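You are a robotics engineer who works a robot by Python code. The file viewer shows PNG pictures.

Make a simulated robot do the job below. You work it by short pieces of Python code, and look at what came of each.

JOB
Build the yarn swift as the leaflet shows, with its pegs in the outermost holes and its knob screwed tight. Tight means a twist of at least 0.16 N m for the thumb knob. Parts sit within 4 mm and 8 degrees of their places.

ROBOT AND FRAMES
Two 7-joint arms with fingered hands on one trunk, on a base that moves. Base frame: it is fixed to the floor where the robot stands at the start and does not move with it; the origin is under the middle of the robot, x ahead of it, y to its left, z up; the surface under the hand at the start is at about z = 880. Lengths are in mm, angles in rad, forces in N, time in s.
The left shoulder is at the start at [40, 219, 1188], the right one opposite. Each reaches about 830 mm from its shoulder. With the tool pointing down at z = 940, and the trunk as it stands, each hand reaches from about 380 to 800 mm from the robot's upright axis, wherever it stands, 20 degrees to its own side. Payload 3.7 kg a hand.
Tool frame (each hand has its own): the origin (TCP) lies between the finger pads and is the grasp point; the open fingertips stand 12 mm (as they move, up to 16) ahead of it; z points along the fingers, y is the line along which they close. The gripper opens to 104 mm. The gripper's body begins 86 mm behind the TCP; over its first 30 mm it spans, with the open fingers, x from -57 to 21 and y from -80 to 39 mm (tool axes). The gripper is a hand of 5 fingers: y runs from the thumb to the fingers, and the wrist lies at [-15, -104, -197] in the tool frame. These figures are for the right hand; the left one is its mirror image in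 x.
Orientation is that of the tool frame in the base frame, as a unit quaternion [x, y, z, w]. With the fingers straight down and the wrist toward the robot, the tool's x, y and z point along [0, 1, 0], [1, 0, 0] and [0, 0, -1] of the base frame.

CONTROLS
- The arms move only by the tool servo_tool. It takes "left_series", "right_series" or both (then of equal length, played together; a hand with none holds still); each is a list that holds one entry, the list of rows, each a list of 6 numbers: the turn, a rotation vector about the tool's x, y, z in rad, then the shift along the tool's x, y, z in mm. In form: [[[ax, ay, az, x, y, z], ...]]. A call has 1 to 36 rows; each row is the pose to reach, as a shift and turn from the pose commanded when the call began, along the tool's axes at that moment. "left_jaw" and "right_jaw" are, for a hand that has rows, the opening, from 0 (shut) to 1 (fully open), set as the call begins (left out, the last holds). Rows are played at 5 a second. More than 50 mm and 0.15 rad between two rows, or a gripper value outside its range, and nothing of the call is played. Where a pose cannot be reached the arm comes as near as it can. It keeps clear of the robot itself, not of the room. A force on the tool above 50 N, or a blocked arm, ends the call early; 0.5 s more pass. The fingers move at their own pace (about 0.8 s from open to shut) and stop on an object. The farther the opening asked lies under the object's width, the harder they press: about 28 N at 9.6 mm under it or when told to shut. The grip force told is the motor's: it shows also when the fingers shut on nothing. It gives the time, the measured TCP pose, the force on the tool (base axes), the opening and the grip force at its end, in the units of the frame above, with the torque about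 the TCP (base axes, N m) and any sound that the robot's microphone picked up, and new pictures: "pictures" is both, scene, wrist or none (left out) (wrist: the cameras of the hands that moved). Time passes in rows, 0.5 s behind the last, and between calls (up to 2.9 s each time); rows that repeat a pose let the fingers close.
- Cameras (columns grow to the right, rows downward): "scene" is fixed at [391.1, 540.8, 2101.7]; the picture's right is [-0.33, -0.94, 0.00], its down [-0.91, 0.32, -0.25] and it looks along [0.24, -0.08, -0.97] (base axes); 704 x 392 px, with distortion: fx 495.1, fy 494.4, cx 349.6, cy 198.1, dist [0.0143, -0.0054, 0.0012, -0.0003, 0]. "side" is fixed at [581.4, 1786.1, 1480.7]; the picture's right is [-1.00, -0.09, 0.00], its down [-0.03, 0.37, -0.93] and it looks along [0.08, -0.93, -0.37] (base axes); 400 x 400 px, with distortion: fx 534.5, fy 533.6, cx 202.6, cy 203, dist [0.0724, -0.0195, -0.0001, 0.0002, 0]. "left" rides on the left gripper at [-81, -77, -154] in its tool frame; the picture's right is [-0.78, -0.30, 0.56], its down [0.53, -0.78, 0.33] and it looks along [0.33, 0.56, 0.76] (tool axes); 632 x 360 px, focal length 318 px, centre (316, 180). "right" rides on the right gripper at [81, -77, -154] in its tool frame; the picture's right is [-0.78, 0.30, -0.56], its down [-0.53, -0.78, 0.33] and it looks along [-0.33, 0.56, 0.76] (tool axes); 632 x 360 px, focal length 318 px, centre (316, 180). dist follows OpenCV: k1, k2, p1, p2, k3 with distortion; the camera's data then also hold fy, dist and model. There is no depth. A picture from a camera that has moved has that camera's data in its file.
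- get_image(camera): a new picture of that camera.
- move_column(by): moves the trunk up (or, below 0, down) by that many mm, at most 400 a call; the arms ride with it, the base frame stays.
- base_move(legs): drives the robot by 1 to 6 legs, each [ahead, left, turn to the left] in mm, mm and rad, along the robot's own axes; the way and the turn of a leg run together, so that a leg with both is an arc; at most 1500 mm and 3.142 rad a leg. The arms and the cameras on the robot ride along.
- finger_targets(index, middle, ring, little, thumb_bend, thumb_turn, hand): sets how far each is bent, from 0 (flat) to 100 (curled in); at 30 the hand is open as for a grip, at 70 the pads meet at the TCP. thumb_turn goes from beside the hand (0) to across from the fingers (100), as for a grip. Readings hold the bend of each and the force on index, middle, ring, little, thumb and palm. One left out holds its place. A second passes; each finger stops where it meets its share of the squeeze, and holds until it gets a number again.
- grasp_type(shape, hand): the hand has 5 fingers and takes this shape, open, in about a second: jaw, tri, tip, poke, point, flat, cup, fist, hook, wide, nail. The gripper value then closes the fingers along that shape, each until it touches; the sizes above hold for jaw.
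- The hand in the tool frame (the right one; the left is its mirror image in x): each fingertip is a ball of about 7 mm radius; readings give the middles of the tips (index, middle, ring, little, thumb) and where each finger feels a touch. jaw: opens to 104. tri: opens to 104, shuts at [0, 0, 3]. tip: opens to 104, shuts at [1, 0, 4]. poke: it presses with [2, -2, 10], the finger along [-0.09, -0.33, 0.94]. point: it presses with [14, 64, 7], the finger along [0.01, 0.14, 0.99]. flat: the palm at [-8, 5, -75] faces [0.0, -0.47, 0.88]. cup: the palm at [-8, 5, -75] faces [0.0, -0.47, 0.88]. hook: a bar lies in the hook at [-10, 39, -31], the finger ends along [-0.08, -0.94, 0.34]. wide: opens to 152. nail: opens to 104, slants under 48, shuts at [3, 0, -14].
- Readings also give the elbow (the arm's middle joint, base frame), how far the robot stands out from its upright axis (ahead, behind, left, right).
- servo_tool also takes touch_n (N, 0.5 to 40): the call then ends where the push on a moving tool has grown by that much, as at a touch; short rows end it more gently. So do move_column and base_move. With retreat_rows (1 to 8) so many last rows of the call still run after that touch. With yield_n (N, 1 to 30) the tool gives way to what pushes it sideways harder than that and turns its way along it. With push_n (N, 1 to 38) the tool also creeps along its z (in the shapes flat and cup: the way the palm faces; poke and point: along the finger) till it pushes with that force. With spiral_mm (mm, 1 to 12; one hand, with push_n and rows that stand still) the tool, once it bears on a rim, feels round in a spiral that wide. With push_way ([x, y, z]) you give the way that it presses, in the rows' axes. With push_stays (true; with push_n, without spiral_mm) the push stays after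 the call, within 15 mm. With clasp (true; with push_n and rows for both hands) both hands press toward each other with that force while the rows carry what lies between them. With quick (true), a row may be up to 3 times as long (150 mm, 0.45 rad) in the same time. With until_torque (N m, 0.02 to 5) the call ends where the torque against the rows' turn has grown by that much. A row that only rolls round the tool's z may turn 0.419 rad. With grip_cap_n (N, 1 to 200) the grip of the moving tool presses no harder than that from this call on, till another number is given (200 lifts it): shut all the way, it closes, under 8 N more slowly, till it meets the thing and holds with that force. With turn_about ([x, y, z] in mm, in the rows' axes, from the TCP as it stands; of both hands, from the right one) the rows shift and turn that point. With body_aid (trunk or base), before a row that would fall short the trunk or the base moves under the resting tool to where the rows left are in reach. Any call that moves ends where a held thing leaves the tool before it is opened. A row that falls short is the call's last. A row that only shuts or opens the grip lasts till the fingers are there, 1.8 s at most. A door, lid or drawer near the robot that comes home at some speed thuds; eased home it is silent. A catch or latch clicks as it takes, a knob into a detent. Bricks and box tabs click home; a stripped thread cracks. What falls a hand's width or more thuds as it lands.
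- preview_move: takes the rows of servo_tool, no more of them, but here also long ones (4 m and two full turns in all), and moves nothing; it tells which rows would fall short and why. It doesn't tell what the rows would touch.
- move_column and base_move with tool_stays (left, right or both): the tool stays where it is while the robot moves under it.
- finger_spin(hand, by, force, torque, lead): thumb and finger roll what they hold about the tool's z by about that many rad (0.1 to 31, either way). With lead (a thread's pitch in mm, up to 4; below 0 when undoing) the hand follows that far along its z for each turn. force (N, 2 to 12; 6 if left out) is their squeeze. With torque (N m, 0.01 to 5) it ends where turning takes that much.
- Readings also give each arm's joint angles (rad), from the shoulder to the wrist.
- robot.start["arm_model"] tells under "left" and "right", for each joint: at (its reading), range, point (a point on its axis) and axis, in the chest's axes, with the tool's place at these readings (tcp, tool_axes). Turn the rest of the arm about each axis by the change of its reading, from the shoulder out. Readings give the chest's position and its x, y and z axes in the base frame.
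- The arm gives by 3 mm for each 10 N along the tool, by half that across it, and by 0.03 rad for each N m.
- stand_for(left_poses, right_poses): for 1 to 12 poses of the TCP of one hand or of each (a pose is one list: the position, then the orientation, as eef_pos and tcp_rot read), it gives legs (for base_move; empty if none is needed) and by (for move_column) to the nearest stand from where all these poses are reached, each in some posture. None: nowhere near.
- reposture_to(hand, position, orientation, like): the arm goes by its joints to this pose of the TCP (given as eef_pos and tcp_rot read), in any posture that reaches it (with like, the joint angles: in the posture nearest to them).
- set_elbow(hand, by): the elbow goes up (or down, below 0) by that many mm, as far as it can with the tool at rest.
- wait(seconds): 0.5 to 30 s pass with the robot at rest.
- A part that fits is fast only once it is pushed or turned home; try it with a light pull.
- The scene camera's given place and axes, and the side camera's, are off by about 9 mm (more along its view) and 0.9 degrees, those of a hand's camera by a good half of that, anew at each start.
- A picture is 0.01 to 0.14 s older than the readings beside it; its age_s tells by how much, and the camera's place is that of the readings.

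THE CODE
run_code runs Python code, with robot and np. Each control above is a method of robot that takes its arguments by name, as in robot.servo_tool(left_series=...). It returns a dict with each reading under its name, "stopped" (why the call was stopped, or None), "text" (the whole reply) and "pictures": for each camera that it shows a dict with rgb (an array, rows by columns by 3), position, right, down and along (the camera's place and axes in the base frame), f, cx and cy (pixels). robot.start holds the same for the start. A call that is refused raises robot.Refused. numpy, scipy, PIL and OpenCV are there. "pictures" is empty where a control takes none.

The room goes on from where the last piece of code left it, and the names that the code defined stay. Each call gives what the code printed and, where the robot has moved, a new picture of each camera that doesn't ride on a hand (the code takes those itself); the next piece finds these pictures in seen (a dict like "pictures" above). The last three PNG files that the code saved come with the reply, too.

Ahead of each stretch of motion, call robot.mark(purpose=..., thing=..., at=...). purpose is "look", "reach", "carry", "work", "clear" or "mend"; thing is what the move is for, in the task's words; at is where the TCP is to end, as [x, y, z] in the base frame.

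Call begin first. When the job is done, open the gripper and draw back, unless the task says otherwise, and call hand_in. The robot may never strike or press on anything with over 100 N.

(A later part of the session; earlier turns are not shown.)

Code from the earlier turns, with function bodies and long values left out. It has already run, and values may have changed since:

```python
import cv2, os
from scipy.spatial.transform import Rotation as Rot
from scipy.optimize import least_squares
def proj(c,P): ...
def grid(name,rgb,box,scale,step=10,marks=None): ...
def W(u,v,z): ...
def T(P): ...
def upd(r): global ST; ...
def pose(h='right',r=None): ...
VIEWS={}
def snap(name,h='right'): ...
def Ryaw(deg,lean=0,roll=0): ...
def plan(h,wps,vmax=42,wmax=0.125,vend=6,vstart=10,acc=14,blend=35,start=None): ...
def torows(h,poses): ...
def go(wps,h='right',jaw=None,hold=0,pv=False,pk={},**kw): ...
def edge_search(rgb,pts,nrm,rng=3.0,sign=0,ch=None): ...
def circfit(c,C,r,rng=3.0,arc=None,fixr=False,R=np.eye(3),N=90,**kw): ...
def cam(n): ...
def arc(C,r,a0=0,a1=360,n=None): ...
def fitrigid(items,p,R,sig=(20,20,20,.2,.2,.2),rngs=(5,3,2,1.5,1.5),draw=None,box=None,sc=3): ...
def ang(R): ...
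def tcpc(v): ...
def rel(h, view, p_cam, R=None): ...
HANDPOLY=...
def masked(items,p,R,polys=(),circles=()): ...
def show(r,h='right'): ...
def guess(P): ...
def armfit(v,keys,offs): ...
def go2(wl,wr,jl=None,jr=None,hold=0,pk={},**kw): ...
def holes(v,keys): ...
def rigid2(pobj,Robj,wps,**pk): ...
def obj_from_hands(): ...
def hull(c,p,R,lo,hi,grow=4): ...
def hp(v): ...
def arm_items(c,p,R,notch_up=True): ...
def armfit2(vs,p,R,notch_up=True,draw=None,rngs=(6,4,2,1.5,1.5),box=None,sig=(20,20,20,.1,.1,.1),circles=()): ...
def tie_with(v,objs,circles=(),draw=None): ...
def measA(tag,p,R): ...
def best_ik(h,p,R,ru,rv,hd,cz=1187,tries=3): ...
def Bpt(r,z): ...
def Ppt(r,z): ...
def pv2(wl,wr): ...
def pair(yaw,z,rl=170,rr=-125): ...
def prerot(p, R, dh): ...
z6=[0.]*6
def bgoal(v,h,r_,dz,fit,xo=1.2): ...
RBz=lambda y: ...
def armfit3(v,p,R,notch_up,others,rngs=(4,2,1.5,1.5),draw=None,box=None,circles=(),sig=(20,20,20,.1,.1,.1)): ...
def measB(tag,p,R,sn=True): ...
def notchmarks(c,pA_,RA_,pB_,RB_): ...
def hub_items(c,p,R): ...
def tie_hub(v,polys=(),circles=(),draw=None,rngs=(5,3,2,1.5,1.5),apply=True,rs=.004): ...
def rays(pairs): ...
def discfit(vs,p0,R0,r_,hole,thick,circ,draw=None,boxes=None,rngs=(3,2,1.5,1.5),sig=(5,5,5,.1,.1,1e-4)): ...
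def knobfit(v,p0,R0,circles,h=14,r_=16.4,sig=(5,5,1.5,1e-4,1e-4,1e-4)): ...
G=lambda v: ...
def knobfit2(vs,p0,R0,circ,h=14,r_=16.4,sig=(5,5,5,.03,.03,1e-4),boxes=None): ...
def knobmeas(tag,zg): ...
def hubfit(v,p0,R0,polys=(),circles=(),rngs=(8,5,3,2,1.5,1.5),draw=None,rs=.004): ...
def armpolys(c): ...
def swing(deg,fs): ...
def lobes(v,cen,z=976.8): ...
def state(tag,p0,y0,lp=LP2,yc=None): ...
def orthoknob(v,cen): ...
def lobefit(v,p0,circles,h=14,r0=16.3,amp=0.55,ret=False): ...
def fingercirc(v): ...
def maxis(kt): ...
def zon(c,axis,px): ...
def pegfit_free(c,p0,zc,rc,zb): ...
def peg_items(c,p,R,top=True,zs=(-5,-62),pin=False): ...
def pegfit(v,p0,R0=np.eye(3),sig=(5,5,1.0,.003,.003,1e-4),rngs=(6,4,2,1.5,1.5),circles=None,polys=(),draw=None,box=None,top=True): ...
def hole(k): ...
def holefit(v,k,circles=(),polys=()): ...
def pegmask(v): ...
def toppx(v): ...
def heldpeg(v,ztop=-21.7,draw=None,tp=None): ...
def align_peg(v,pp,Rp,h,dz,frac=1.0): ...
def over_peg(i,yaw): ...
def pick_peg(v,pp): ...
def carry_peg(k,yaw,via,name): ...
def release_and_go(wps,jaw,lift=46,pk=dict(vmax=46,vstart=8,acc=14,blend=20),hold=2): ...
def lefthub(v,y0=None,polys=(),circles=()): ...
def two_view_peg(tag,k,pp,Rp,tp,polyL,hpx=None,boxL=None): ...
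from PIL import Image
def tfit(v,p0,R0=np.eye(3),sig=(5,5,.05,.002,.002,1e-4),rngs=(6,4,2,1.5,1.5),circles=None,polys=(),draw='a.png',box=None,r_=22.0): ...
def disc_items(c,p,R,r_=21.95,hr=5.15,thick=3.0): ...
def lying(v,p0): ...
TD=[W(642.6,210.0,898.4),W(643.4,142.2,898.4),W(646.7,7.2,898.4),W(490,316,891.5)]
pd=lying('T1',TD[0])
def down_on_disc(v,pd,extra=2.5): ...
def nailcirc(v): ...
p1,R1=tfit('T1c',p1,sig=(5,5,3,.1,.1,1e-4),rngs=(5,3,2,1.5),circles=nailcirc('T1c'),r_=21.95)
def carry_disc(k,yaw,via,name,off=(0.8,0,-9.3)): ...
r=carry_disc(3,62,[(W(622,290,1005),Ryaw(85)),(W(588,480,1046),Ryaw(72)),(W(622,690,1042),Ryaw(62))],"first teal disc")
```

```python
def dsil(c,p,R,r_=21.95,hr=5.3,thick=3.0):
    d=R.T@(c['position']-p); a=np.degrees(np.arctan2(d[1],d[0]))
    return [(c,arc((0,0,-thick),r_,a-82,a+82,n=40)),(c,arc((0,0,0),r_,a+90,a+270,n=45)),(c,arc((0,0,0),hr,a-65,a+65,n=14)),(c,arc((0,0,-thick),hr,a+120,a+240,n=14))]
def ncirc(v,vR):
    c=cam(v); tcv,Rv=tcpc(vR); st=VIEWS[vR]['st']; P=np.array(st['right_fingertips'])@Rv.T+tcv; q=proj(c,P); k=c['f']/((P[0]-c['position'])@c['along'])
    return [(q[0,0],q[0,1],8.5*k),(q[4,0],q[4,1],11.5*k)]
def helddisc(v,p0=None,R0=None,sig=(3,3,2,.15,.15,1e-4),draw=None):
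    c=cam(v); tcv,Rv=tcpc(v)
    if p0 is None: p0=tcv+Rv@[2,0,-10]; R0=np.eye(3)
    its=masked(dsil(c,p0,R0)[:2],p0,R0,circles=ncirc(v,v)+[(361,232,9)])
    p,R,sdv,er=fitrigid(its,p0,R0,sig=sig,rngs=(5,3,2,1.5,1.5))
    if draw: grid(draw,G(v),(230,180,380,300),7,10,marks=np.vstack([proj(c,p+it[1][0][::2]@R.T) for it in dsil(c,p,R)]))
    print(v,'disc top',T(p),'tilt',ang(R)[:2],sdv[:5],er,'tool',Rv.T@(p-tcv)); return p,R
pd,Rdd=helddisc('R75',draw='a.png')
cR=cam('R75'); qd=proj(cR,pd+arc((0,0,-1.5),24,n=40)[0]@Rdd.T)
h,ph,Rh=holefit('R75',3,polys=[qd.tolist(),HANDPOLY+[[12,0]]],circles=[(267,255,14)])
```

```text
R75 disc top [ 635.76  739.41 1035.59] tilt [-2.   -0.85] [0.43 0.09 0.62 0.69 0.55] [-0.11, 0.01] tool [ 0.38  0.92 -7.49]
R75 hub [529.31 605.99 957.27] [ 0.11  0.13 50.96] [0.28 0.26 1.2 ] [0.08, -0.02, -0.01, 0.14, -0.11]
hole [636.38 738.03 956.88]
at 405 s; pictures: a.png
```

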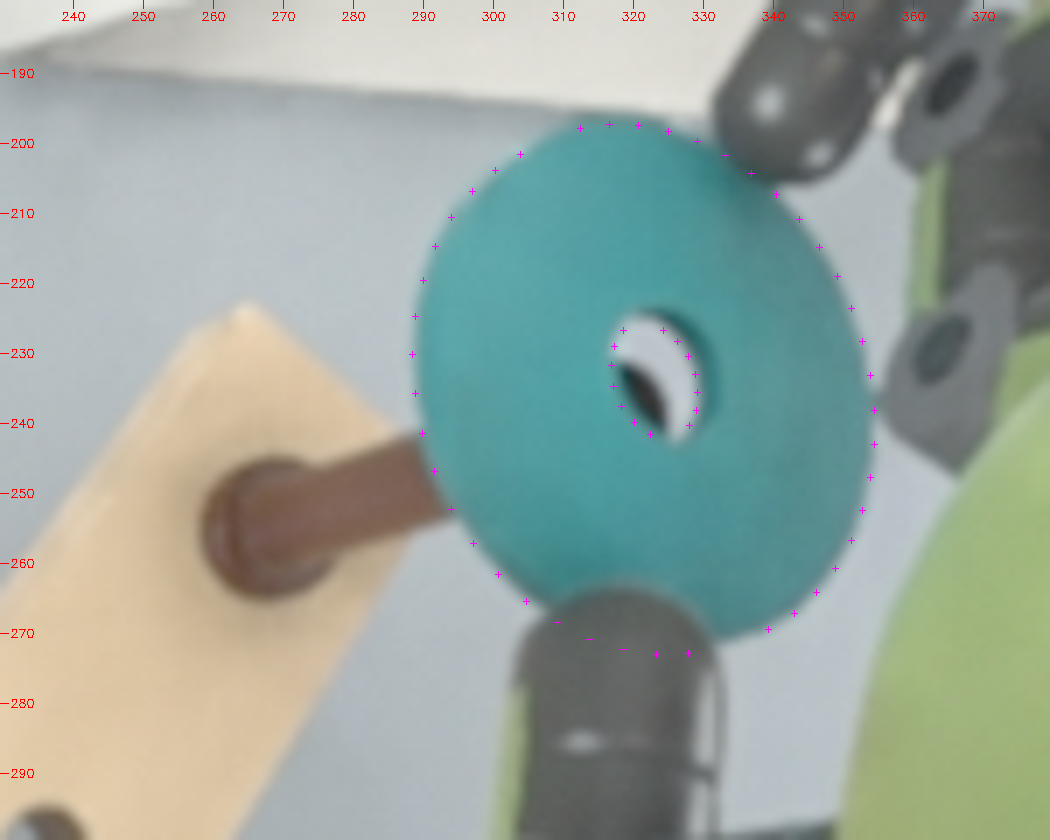

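```python
def joint(cams,objs,items,sigs,csig,rngs=(4,3,2,1.5,1.5)):
    """objs: [(p,R)], items: (ci,oi,X,Tn); sigs per object (6), csig per camera (3)"""
    no,nc=len(objs),len(cams); x=np.zeros(6*no+3*nc); sg=np.r_[np.concatenate(sigs),np.concatenate(csig)]
    def tf(x,ci,oi,X):
        p,R=objs[oi]; y=x[6*oi:6*oi+6]; return proj(cams[ci],p+y[:3]+X@(Rot.from_rotvec(y[3:]).as_matrix()@R).T-x[6*no+3*ci:6*no+3*ci+3])
    for rng in rngs:
        data=[]
        for ci,oi,X,Tn in items:
            a=tf(x,ci,oi,X); t=tf(x,ci,oi,X+0.01*Tn)-a; t/=np.linalg.norm(t,axis=1)[:,None]; n=np.c_[t[:,1],-t[:,0]]
            q,w,ok=edge_search(cams[ci]['rgb'],a,n,rng); ok&=w>0.3*np.percentile(w,70); data.append((ci,oi,X[ok],q[ok],n[ok]))
        def g(x):
            r=np.concatenate([((tf(x,ci,oi,X)-q)*n).sum(1)/0.5 for ci,oi,X,q,n in data if len(X)]); return np.r_[np.sign(r)*np.sqrt(np.log1p(r*r)),x/sg]
        so=least_squares(g,x,x_scale=np.minimum(sg,np.r_[np.tile([1,1,1,.01,.01,.01],no),np.ones(3*nc)])); x=so.x
    er=[round(float(np.median(((tf(x,ci,oi,X)-q)*n).sum(1))),2) if len(X) else None for ci,oi,X,q,n in data]
    out=[(objs[i][0]+x[6*i:6*i+3],Rot.from_rotvec(x[6*i+3:6*i+6]).as_matrix()@objs[i][1]) for i in range(no)]
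    marks=[np.vstack([tf(x,ci,oi,X[::2]) for ci,oi,X,Tn in items if ci==k]) for k in range(nc)]
    return out,x[6*no:].reshape(nc,3),er,marks,np.linalg.inv(so.jac.T@so.jac)
def inside(items,p,R,poly):
    out=[]
    for c,(X,Tn) in items:
        q=proj(c,p+X@R.T); ok=np.array([cv2.pointPolygonTest(np.float32(poly),(float(a),float(b)),True)>1.0 for a,b in q])
        if ok.sum()>=3: out.append((c,(X[ok],Tn[ok])))
    return out
def disc_peg(vR,vL,pd,Rdd,pp,Rp,dL=np.zeros(3),r_=21.95,zsig=1.0,boxL=None,tsig=0.03,draw=True):
    cams=[cam(vR)]+([cam(vL)] if vL else []); 
    if vL: cams[1]=dict(cams[1]); cams[1]['position']=cams[1]['position']+dL
    for rep in range(2):
        items=[]
        for ci,(c,v) in enumerate(zip(cams,(vR,vL))):
            circ=ncirc(v,vR)+([(361,232,9)] if ci==0 else [])
            for it in masked(dsil(c,pd,Rdd,r_)[:2],pd,Rdd,circles=circ): items.append((ci,0,*it[1]))
            qd=cv2.convexHull(np.float32(np.vstack([proj(c,pd+arc((0,0,z),23.5,n=40)[0]@Rdd.T) for z in (0,-3)])))[:,0].tolist()
            for it in masked(peg_items(c,pp,Rp,top=False,zs=(-3,-62)),pp,Rp,polys=[qd],circles=circ): items.append((ci,1,*it[1]))
            if ci==0 and rep==1:
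                a_,b_=[np.float32(proj(c,pd+arc((0,0,z),5.3,n=40)[0]@Rdd.T)) for z in (0,-3)]; ar,win=cv2.intersectConvexConvex(a_,b_)
                d=Rp.T@(c['position']-pp); a=np.degrees(np.arctan2(d[1],d[0]))
                for it in inside([(c,arc((0,0,-0.7),4.65,a+100,a+260,n=30))],pp,Rp,win[:,0]): items.append((ci,1,*it[1])); print('top pts',len(it[1][0]))
        out,dc,er,marks,cov=joint(cams,[(pd,Rdd),(pp,Rp)],items,[(3,3,3,.15,.15,1e-4),(4,4,zsig,tsig,tsig,1e-4)],[(1e-3,)*3,(3,3,2)][:len(cams)],rngs=(4,3,2,1.5) if rep==0 else (2,1.5,1.5))
        (pd,Rdd),(pp,Rp)=out
        if vL: cams[1]['position']=cams[1]['position']+dc[1]; dL=dL+dc[1]
    tcv,Rv=tcpc(vR); b=pd+Rdd@[0,0,-3]; A=np.zeros((3,len(cov))); A[:,:3]=np.eye(3); A[:,6:9]=-np.eye(3)
    print('disc',T(pd),ang(Rdd)[:2],'tool',Rv.T@(pd-tcv),'| peg',T(pp),ang(Rp)[:2],'| disc bottom - peg top',T(b-pp),'sd',np.sqrt(np.diag(A@cov@A.T)),'dL',T(dL),er)
    if draw:
        grid('a.png',G(vR),(230,180,380,300),7,10,marks=marks[0])
        if vL:
            q=proj(cams[1],[pp+[0,0,-25]])[0].astype(int); grid('b.png',cams[1]['rgb'],boxL or (q[0]-50,max(0,q[1]-45),q[0]+50,max(0,q[1]-45)+90),10,10,marks=marks[1])
    return pd,Rdd,pp,Rp,dL
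pp0=h+[0,0,72]
for r_ in (21.95,21.7):
    res=disc_peg('R75','L75',pd,Rdd,pp0,np.eye(3),r_=r_)
    disc_peg('R75',None,pd,Rdd,pp0,np.eye(3),r_=r_,zsig=0.3,draw=False)
```

```text
top pts 21
disc [ 636.04  739.58 1035.21] [-2.69 -0.92] tool [ 0.22  1.2  -7.11] | peg [ 638.41  738.11 1026.26] [0.23 0.09] | disc bottom - peg top [-2.29  1.34  5.96] sd [0.27 0.15 0.34] dL [-2.98  1.47 -0.36] [0.03, 0.05, -0.39, 0.37, -0.04, 0.0, 0.01, -0.01, -0.18, 0.13, 0.01]
top pts 18
disc [ 635.95  739.46 1035.33] [-2.14 -0.96] tool [ 0.24  1.05 -7.22] | peg [ 640.59  739.53 1028.72] [-0.62  3.12] | disc bottom - peg top [-4.56 -0.16  3.61] sd [0.57 0.3  0.75] dL [0. 0. 0.] [-0.09, 0.01, -0.61, 0.09, -0.05, 0.2]
top pts 21
disc [ 635.15  739.33 1036.41] [-2.93 -1.21] tool [ 0.89  0.57 -8.3 ] | peg [ 637.39  737.87 1027.6 ] [ 0.18 -0.23] | disc bottom - peg top [-2.15  1.33  5.81] sd [0.28 0.15 0.36] dL [-2.85  0.77  0.26] [0.04, 0.07, -0.42, 0.44, -0.07, -0.01, 0.04, 0.02, -0.2, 0.15, 0.0]
top pts 19
disc [ 634.65  739.09 1037.13] [-1.96 -0.87] tool [ 1.21  0.12 -9.03] | peg [ 640.5   739.64 1028.73] [-0.75  3.08] | disc bottom - peg top [-5.78 -0.64  5.4 ] sd [0.56 0.29 0.74] dL [0. 0. 0.] [-0.1, 0.02, -0.67, 0.05, -0.02, 0.15]
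at 405 s; pictures: a.png, b.png
```

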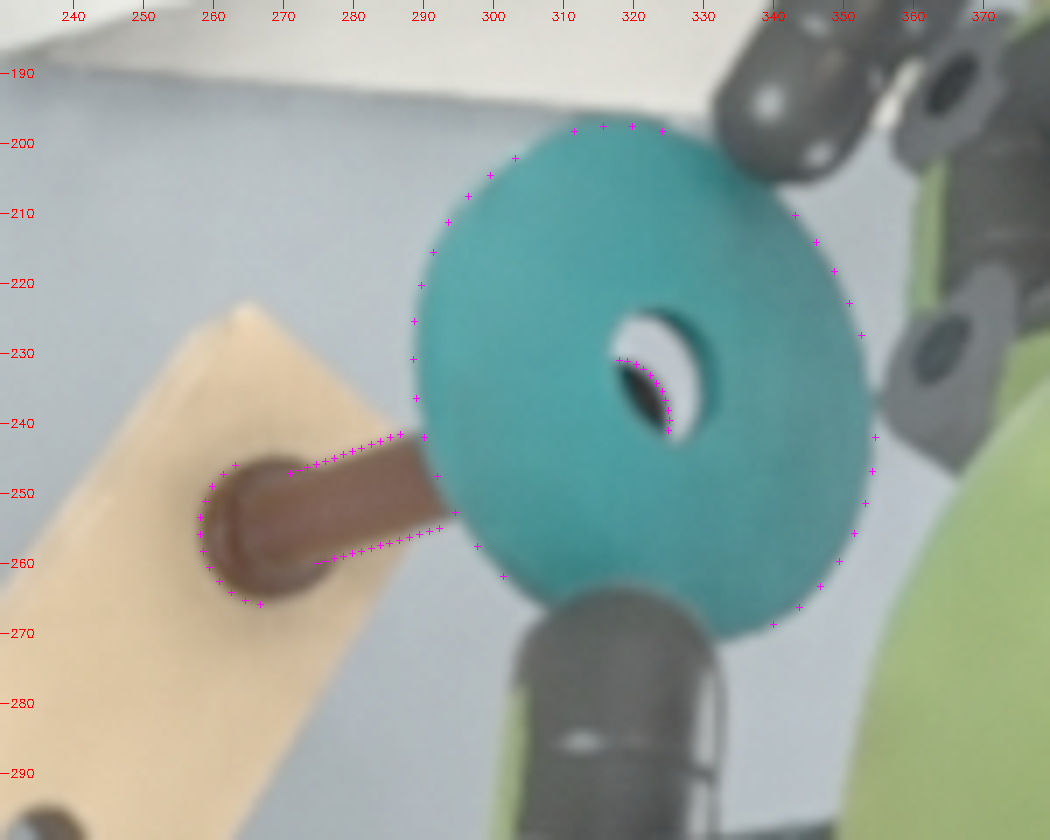

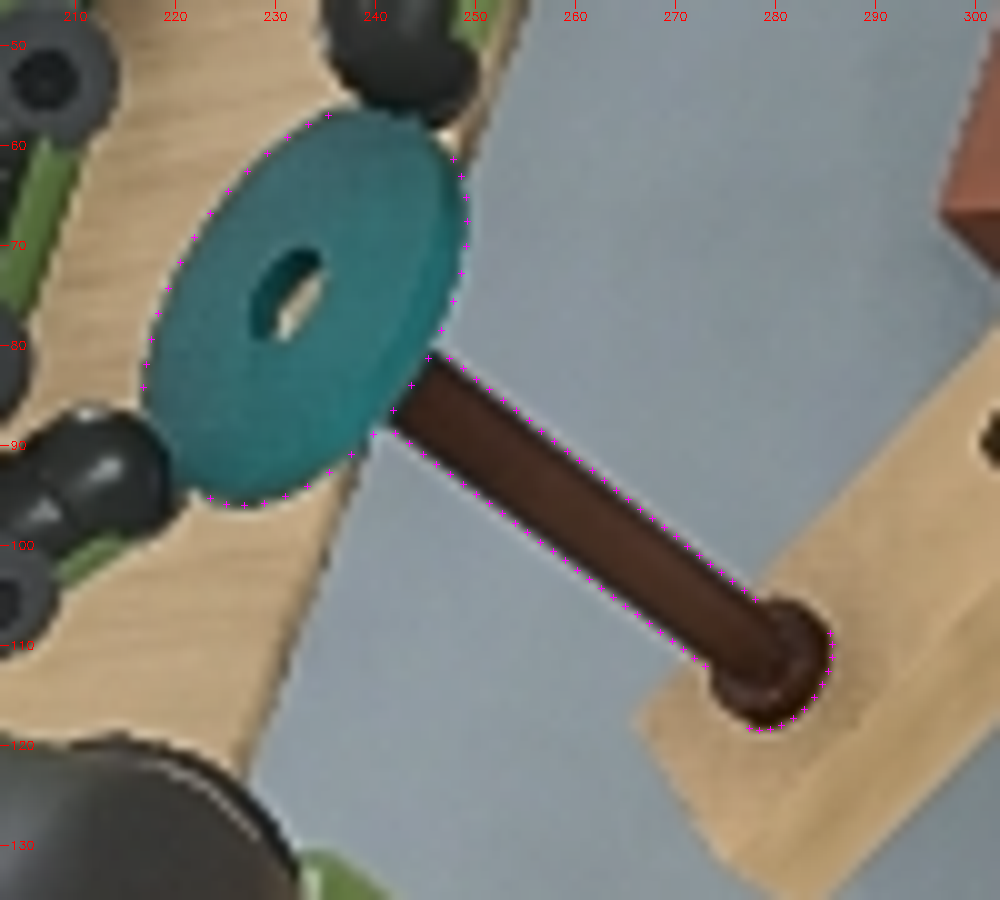

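```python
for r_ in (21.5,21.35):
    res=disc_peg('R75','L75',pd,Rdd,pp0,np.eye(3),r_=r_,draw=False)
    disc_peg('R75',None,pd,Rdd,pp0,np.eye(3),r_=r_,zsig=0.3,tsig=0.002,draw=False)
res=disc_peg('R75','L75',pd,Rdd,pp0,np.eye(3),r_=21.5,draw=False)
```

```text
top pts 22
disc [ 634.38  739.13 1037.43] [-3.08 -1.47] tool [ 1.48  0.03 -9.33] | peg [ 636.67  737.68 1028.59] [ 0.15 -0.46] | disc bottom - peg top [-2.18  1.32  5.85] sd [0.3  0.15 0.38] dL [-3.04  0.38  0.96] [0.07, 0.12, -0.42, 0.51, -0.12, -0.03, 0.07, -0.0, -0.21, 0.15, 0.02]
top pts 22
disc [ 633.66  738.81 1038.5 ] [-1.96 -0.83] tool [  1.96  -0.6  -10.4 ] | peg [ 636.99  737.81 1028.3 ] [ 0.09 -0.19] | disc bottom - peg top [-3.27  0.9   7.2 ] sd [0.52 0.13 0.73] dL [0. 0. 0.] [-0.1, 0.01, -0.42, 0.49, -0.23, -0.16]
top pts 22
disc [ 633.87  739.01 1038.1 ] [-3.27 -1.71] tool [  1.87  -0.32 -10.  ] | peg [ 636.27  737.59 1029.1 ] [ 0.13 -0.59] | disc bottom - peg top [-2.28  1.28  6.  ] sd [0.31 0.15 0.39] dL [-3.51  0.38  1.67] [0.1, 0.12, -0.44, 0.52, -0.14, -0.03, 0.08, -0.01, -0.2, 0.13, 0.04]
top pts 22
disc [ 632.99  738.61 1039.4 ] [-2.08 -0.87] tool [  2.45  -1.08 -11.3 ] | peg [ 636.99  737.81 1028.3 ] [ 0.09 -0.19] | disc bottom - peg top [-3.93  0.71  8.1 ] sd [0.51 0.13 0.72] dL [0. 0. 0.] [-0.1, 0.02, -0.42, 0.49, -0.23, -0.16]
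top pts 22
disc [ 634.38  739.13 1037.43] [-3.08 -1.47] tool [ 1.48  0.03 -9.33] | peg [ 636.67  737.68 1028.59] [ 0.15 -0.46] | disc bottom - peg top [-2.18  1.32  5.85] sd [0.3  0.15 0.38] dL [-3.04  0.38  0.96] [0.07, 0.12, -0.42, 0.51, -0.12, -0.03, 0.07, -0.0, -0.21, 0.15, 0.02]
at 405 s; pictures: none, as the robot has not moved
```

```python
def align_disc(v,pd,Rdd,pp,dz,frac=1.0):
    tcv,Rv=tcpc(v); b=pd+Rdd@[0,0,-3]; D=Rot.from_rotvec(frac*Rot.align_vectors([[0,0,1]],[Rdd[:,2]])[0].as_rotvec()).as_matrix()
    g=pp+[0,0,dz]+D@(tcv-b); return rel('right',v,g),D@VIEWS[v]['Rt']
def carry_on(v0,v1,pd,Rdd):
    t0,R0_=tcpc(v0); t1,R1_=tcpc(v1); n=R1_@R0_.T@Rdd[:,2]
    return t1+R1_@R0_.T@(pd-t0),Rot.align_vectors([n],[[0,0,1]])[0].as_matrix()
pd,Rdd,pp,Rp,dL=disc_peg('R75','L75',pd,Rdd,pp0,np.eye(3),r_=21.7,draw=False)
g,Rg=align_disc('R75',pd,Rdd,pp,1.8,frac=0.7)
r=go([(g,Rg)],pk=dict(vmax=4,wmax=0.025,vstart=2,vend=1.5,acc=1.5))
snap('R76'); snap('L76','left')
pd,Rdd=carry_on('R75','R76',pd,Rdd)
pd,Rdd,pp,Rp,dL=disc_peg('R76','L76',pd,Rdd,pp,Rp,r_=21.7)
```

```text
top pts 21
disc [ 635.15  739.33 1036.41] [-2.93 -1.21] tool [ 0.89  0.57 -8.3 ] | peg [ 637.39  737.87 1027.6 ] [ 0.18 -0.23] | disc bottom - peg top [-2.15  1.33  5.81] sd [0.28 0.15 0.36] dL [-2.85  0.77  0.26] [0.04, 0.07, -0.42, 0.44, -0.07, -0.01, 0.04, 0.02, -0.2, 0.15, 0.0]
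t=406.2 right uvz=[ 638.24  735.73 1026.3 ] yaw=62.1 tilt=[-1.    1.86] F=[-0.3, -0.4, -0.3] M=[0.02, 0.0, -0.01] w=38.2 ff=[4.1, 0.0, 0.0, 0.1, 4.0, 0.2] stop=
    right_touch: [[1.9, 23.2, -7.6], -, -, -, [2.8, -21.6, -7.4]]
top pts 24
disc [ 637.75  738.25 1034.67] [-1.04 -0.41] tool [ 0.98  0.52 -8.45] | peg [ 638.1   738.84 1028.24] [ 0.14 -0.14] | disc bottom - peg top [-0.31 -0.63  3.43] sd [0.26 0.13 0.35] dL [-3.2   2.17  1.84] [0.05, 0.1, -0.35, 0.52, -0.05, -0.0, 0.11, 0.0, -0.16, 0.15, -0.02]
at 406 s; pictures: scene, side, a.png, b.png
```

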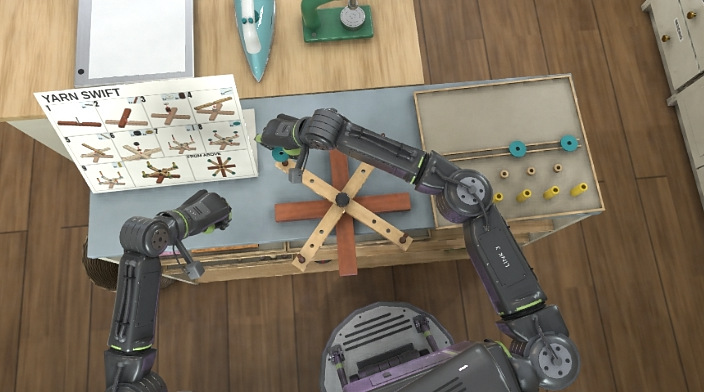

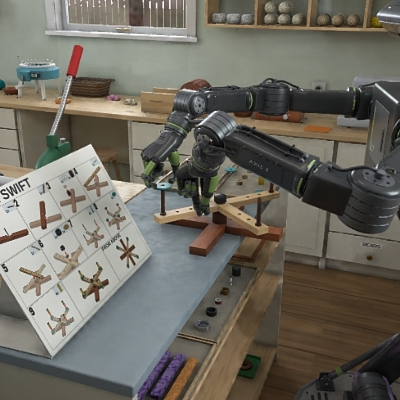

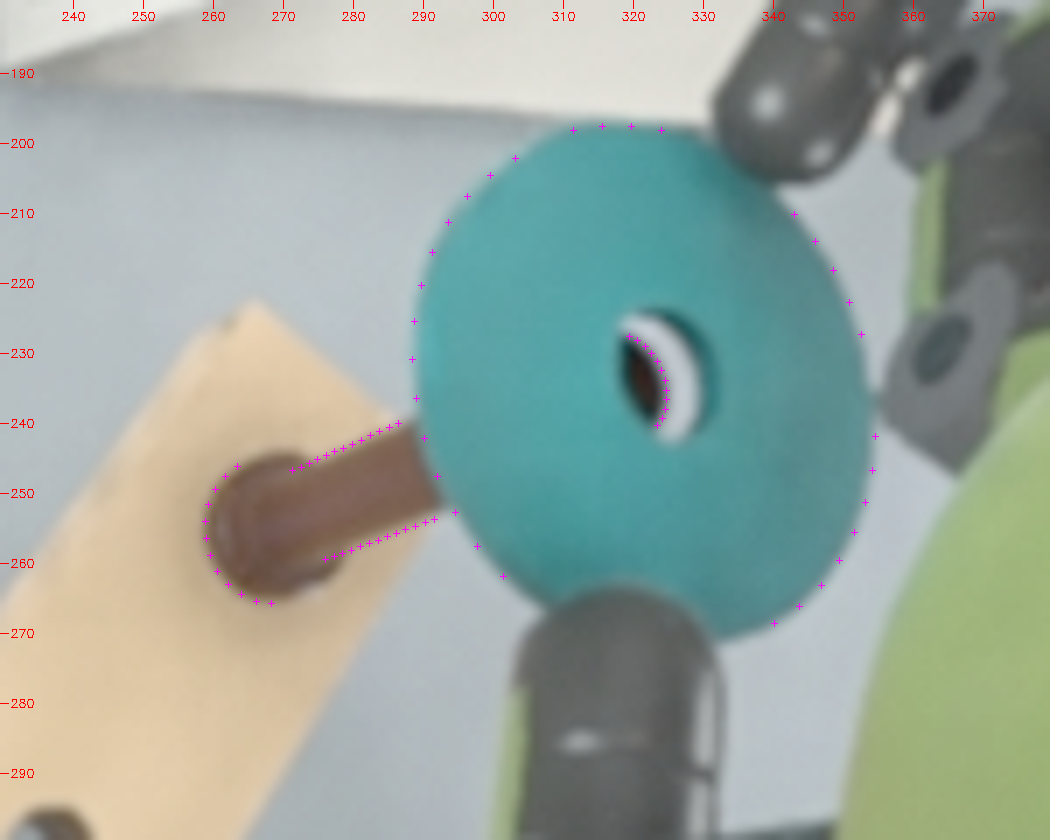

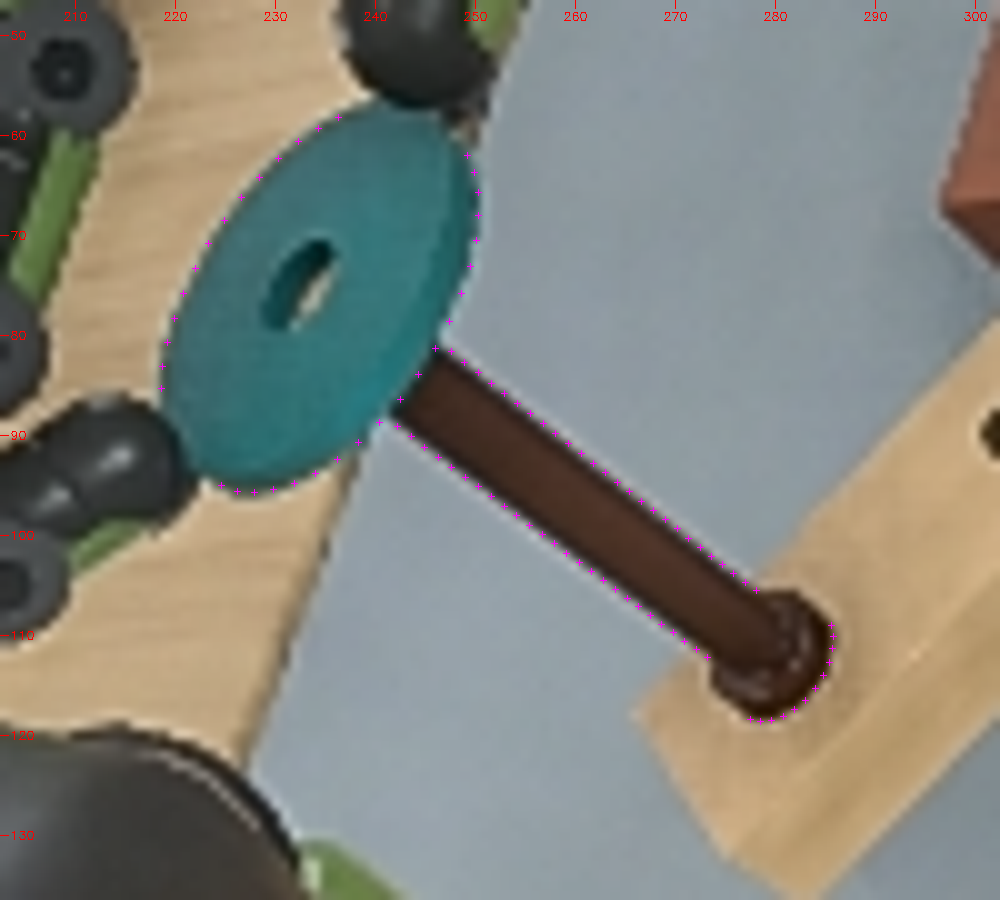

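```python
pr,Rr=pose('right'); d=pp-(pd+Rdd@[0,0,-3]); gap=-d[2]; d[2]=0
robot.mark(purpose="work",thing="first teal disc",at=[float(x) for x in pr+d-[0,0,gap+58]])
ps=[(pr+d+[0,0,-z],Rr) for z in (0.4,1.6,3.2,5,7.5,10.5,13.5)]
r=upd(robot.servo_tool(right_series=[torows('right',ps)],touch_n=2)); show(r); print(r['right_fingertips'])
snap('R77'); snap('L77','left')
grid('a.png',G('R77'),(230,180,380,300),7,10); grid('b.png',VIEWS['L77']['rgb'],(150,10,300,130),7,10)
```

```text
t=408.0 right uvz=[ 639.52  736.37 1012.8 ] yaw=62.1 tilt=[-1.    1.86] F=[0.1, 0.5, 0.5] M=[0.0, -0.04, -0.05] w=38.2 ff=[4.2, 0.0, 0.0, 0.1, 4.0, 0.0] stop=
    right_touch: [[2.7, 23.1, -7.0], -, -, -, [2.8, -21.1, -9.2]]
[[1.3, 25.5, -13.4], [-8.3, -3.4, -56.6], [-24.2, -5.9, -64.2], [-35.7, -6.1, -69.0], [1.1, -27.1, -14.9]]
at 408 s; pictures: scene, side, a.png, b.png
```

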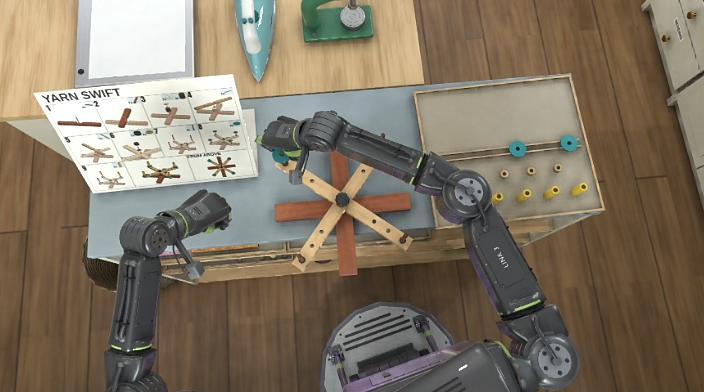

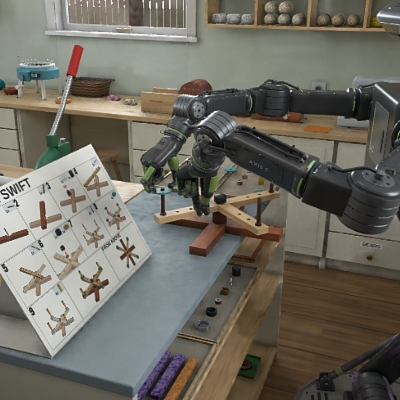

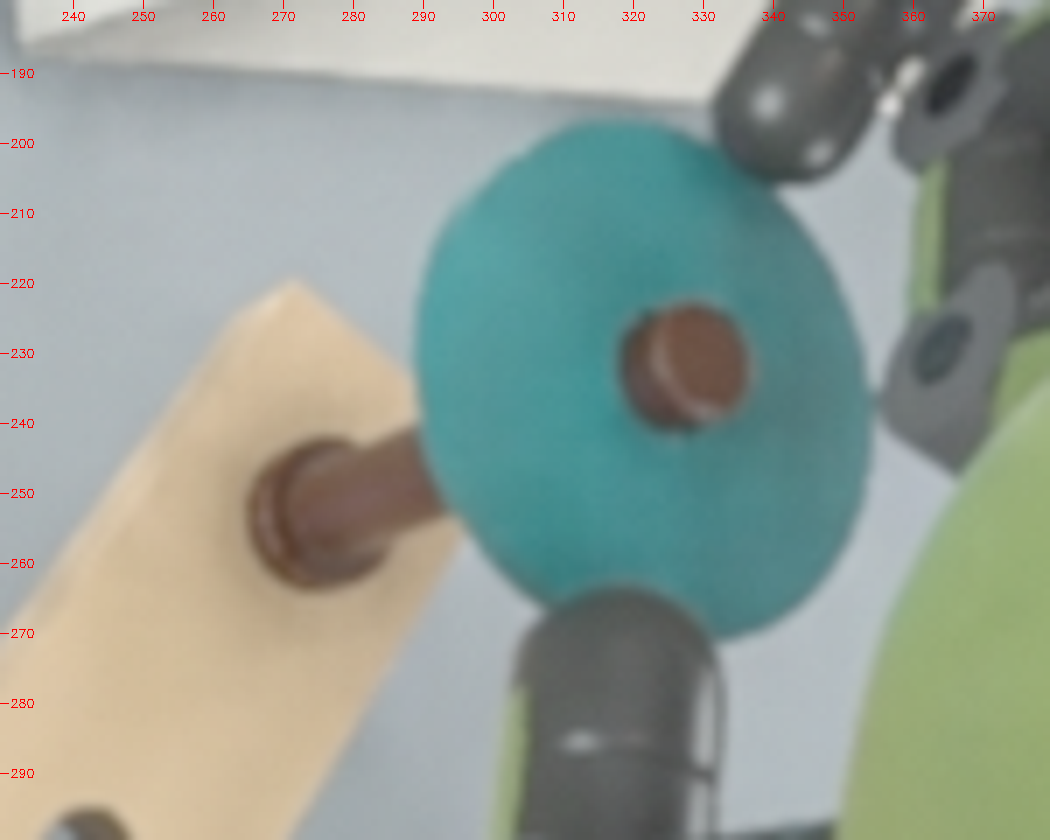

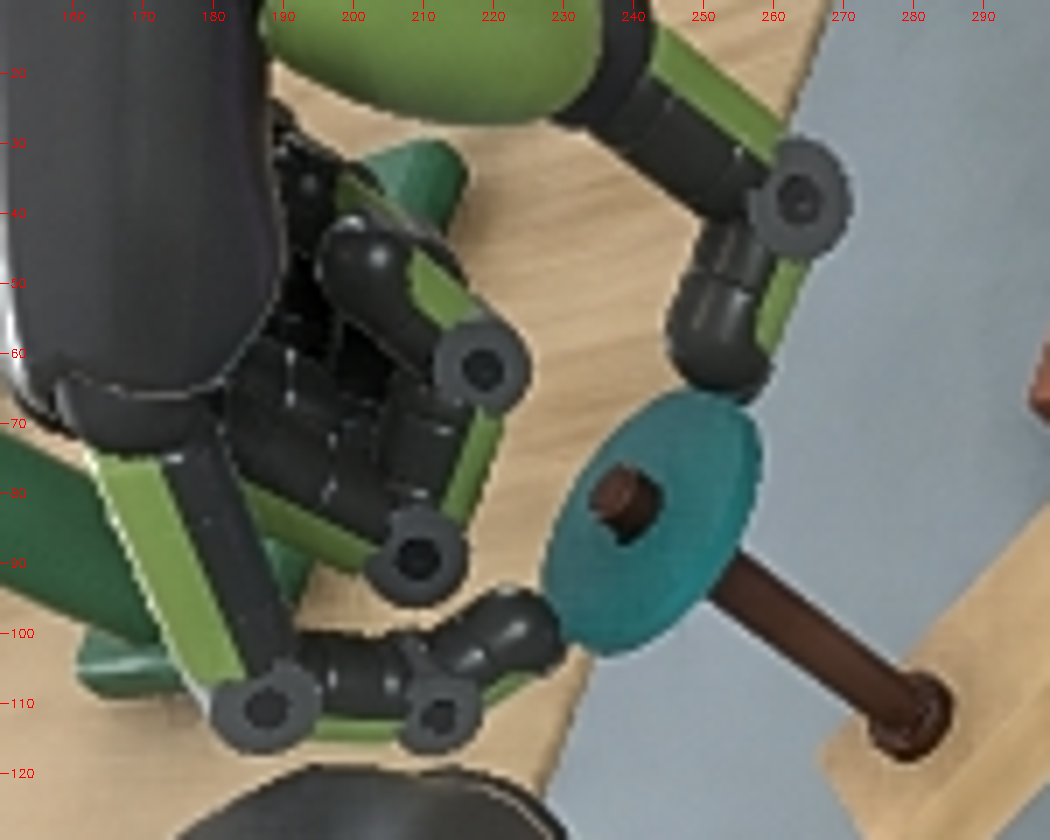

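```python
pd,Rdd=carry_on('R76','R77',pd,Rdd)
pd,Rdd,pp,Rp,dL=disc_peg('R77','L77',pd,Rdd,pp,Rp,r_=21.7,draw=False)
cL=dict(cam('L77')); cL['position']=cL['position']+dL; cR=cam('R77'); tcv,Rv=tcpc('R77')
def tri2(a,b):
    so=least_squares(lambda P:np.r_[proj(cR,[P])[0]-a,proj(cL,[P])[0]-b],tcv+[0,0,30]); return Rv.T@(so.x-tcv),so.fun
print(tri2([364.5,229.5],[218.5,62])); print(tri2([365.5,191.5],[209,89])); print(tri2([330,231.3],[237.5,80]))
print('up in tool',Rv.T@[0,0,1],'peg top in tool',Rv.T@(pp-tcv))
```

```text
disc [ 638.23  739.32 1021.89] [-0.72 -0.07] tool [ 1.32  0.29 -9.02] | peg [ 637.76  739.19 1028.88] [0.04 0.1 ] | disc bottom - peg top [ 0.49  0.1  -9.99] sd [0.68 0.52 0.4 ] dL [-1.96  1.3   0.68] [-0.07, 0.05, -0.47, 0.43, -0.03, 0.05, 0.05, -0.23, 0.16, -0.04]
(array([ -3.23,  -2.26, -39.28]), array([ 0.01, -0.01,  0.03, -0.  ]))
(array([ -3.85,  25.24, -30.71]), array([ 0.12, -0.08,  0.25, -0.03]))
(array([  1.16,   0.15, -14.32]), array([ 0., -0.,  0., -0.]))
up in tool [ 0.03  0.02 -1.  ] peg top in tool [  1.89   0.06 -16.01]
at 408 s; pictures: none, as the robot has not moved
```

```python
def slide_rows(cen,down,lean,first=14,start=None,step=5.0):
    """poses that lower the point cen (base, with the TCP reading as it stands) and lean the hand about its y"""
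    pr,Rr=start or pose('right'); n=int(np.ceil(down/step)); out=[]
    for z in np.linspace(0,down,n+1)[1:]:
        R=Rr@Rot.from_rotvec([0,np.radians(lean)*min(1,z/first),0]).as_matrix(); out.append((cen+[0,0,-z]+R@Rr.T@(pr-cen),R))
    return out
pr,Rr=pose('right'); cen=pr+Rr@[1.3,0.3,-7.5]
ps=slide_rows(cen,48,4.5); print(ps[-1][1].T@[0,0,1])
r=upd(robot.servo_tool(right_series=[torows('right',ps)],touch_n=2)); show(r)
snap('R78'); snap('L78','left')
grid('a.png',G('R78'),(250,170,400,290),7,10); grid('b.png',VIEWS['L78']['rgb'],(170,30,320,150),7,10)
```

```text
[ 0.11  0.02 -0.99]
t=410.5 right uvz=[638.65 737.39 965.1 ] yaw=62.0 tilt=[-0.63  6.64] F=[-1.0, 0.4, 0.3] M=[0.01, -0.01, 0.01] w=38.2 ff=[4.0, 0.0, 0.0, 0.1, 3.9, 0.0] stop=
    right_touch: [[2.5, 23.6, -8.9], -, -, -, [3.1, -20.8, -8.4]]
at 411 s; pictures: scene, side, a.png, b.png
```

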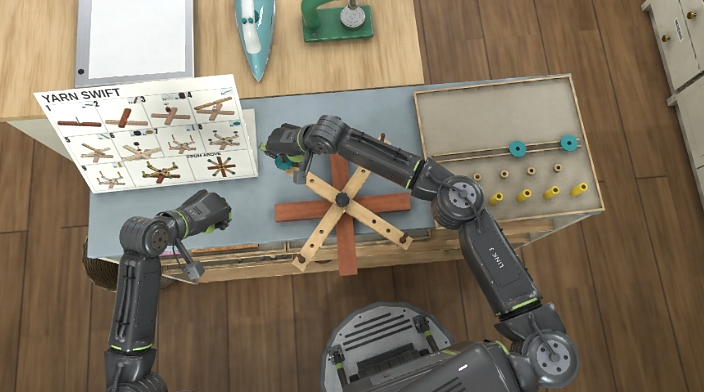

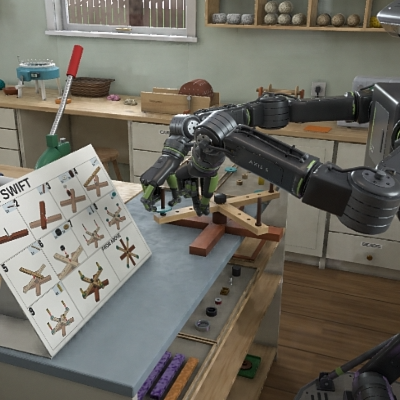

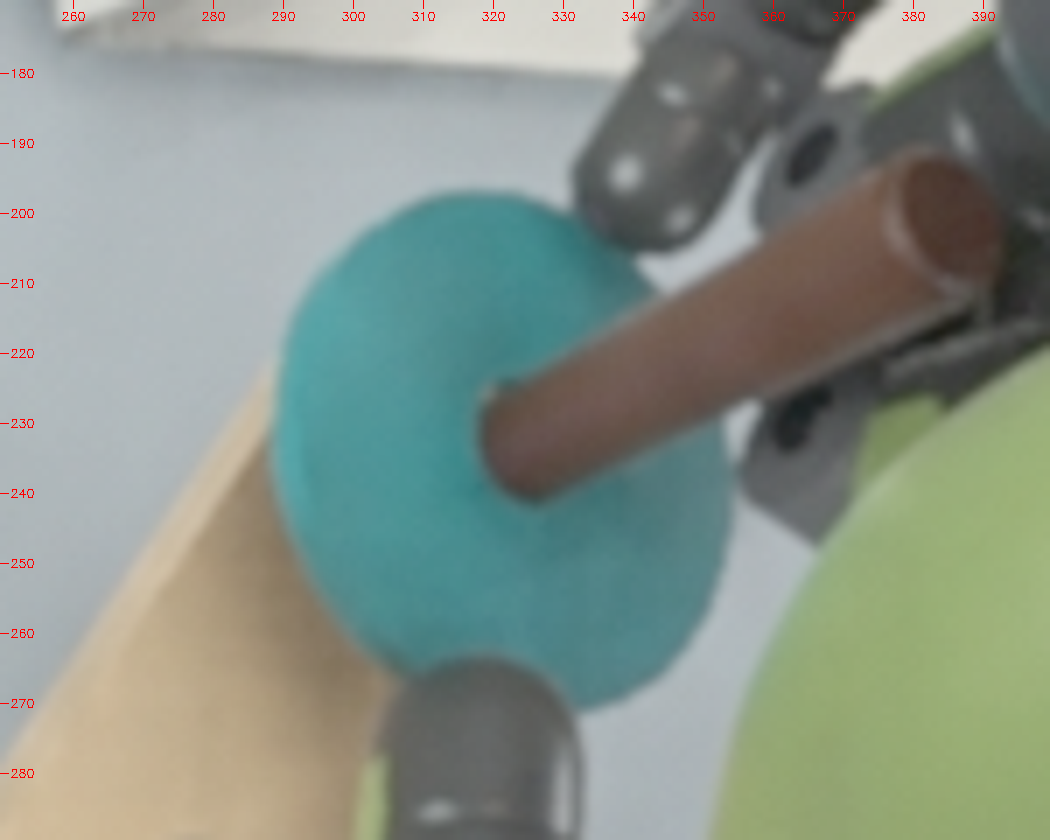

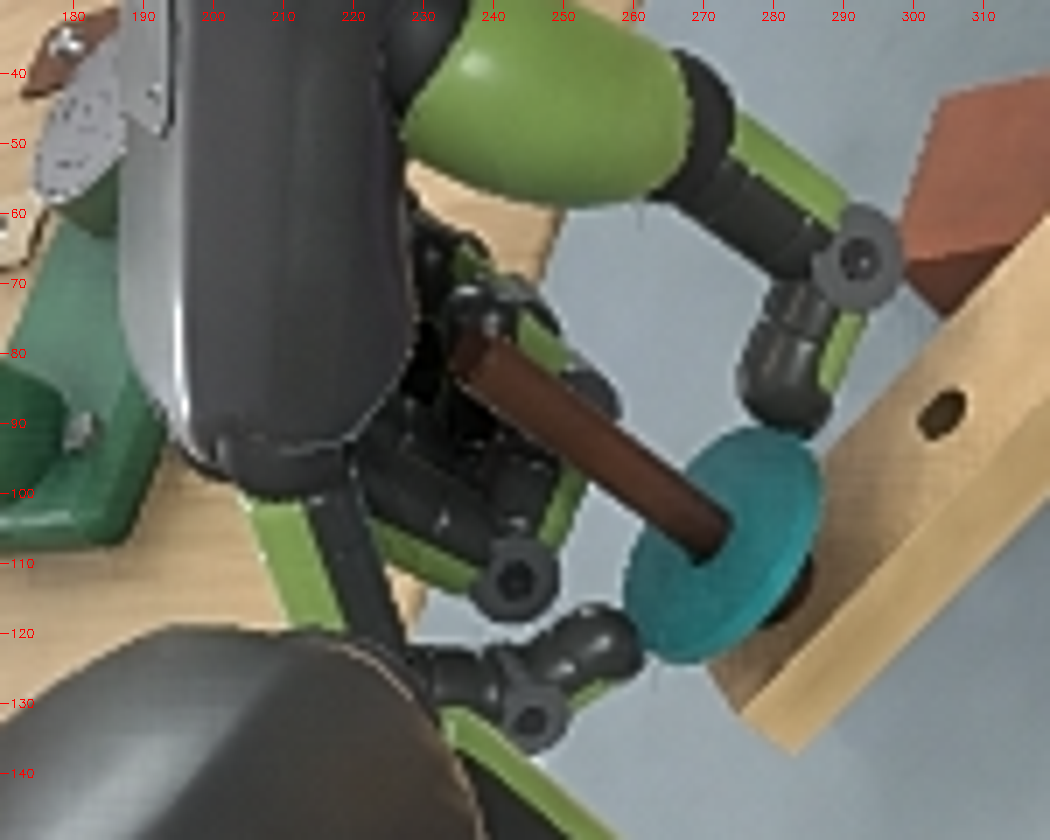

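```python
def over_disc(i,yaw=91.5):
    Rd=Ryaw(yaw); return TD[i]-Rd@[1.3,-0.5,0]+[0,0,12],Rd
g,Rd=over_disc(1)
robot.mark(purpose="reach",thing="second teal disc",at=[float(x) for x in g-[0,0,23]])
r=release_and_go([(W(592,600,1052),Ryaw(70)),(W(600,420,1040),Ryaw(82)),(g+[0,0,35],Rd),(g,Rd)],0.45,lift=66,pk=dict(vmax=46,vstart=8,acc=12,blend=18))
snap('T2'); snap('L79','left'); lefthub('L79',circles=[(278,112,24)])
pd=lying('T2',TD[1])
grid('a.png',G('T2'),(230,160,400,330),6,10); Image.fromarray(VIEWS['L79']['rgb']).resize((1264,720)).save('b.png')
```

```text
t=416.5 right uvz=[645.69 142.52 905.9 ] yaw=91.7 tilt=[0. 0.] F=[0.0, 1.0, 0.3] M=[0.02, -0.01, -0.03] w=46.1 ff=[0.0, 0.0, 0.0, 0.0, 0.0, 0.0] stop=
L79 hub [529.9  606.26 956.8 ] [-0.22 -0.33 51.15] [0.11 0.21 0.19] [-0.08, 0.01, -0.04, 0.08, -0.11, -0.06, 0.05, 0.21, -0.07, -0.02, 0.14, -0.16, -0.16]
cross [530.05 606.48 901.04] [-0.01 -0.02 -0.3 ] [0.1  0.18 0.19] [0.36, 0.48, -0.1, 0.12, 0.13, 0.12, -0.21, 0.12, 0.29, 0.13, -0.3, 0.25]
cross [530.13 606.41 900.94] [-0.02 -0.02 -0.29] [0.09 0.18 0.19] [0.37, 0.49, -0.08, 0.14, 0.12, 0.11, -0.21, 0.15, 0.28, 0.13, -0.3, 0.27]
arms to base 51.44731448281481
T2 disc [644.05 143.34 898.4 ] 22.01 0.12 79 hole [644.31 143.36 898.4 ] 5.12 tool [ 0.58 -0.92  8.  ]
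at 417 s; pictures: scene, side, a.png, b.png
```

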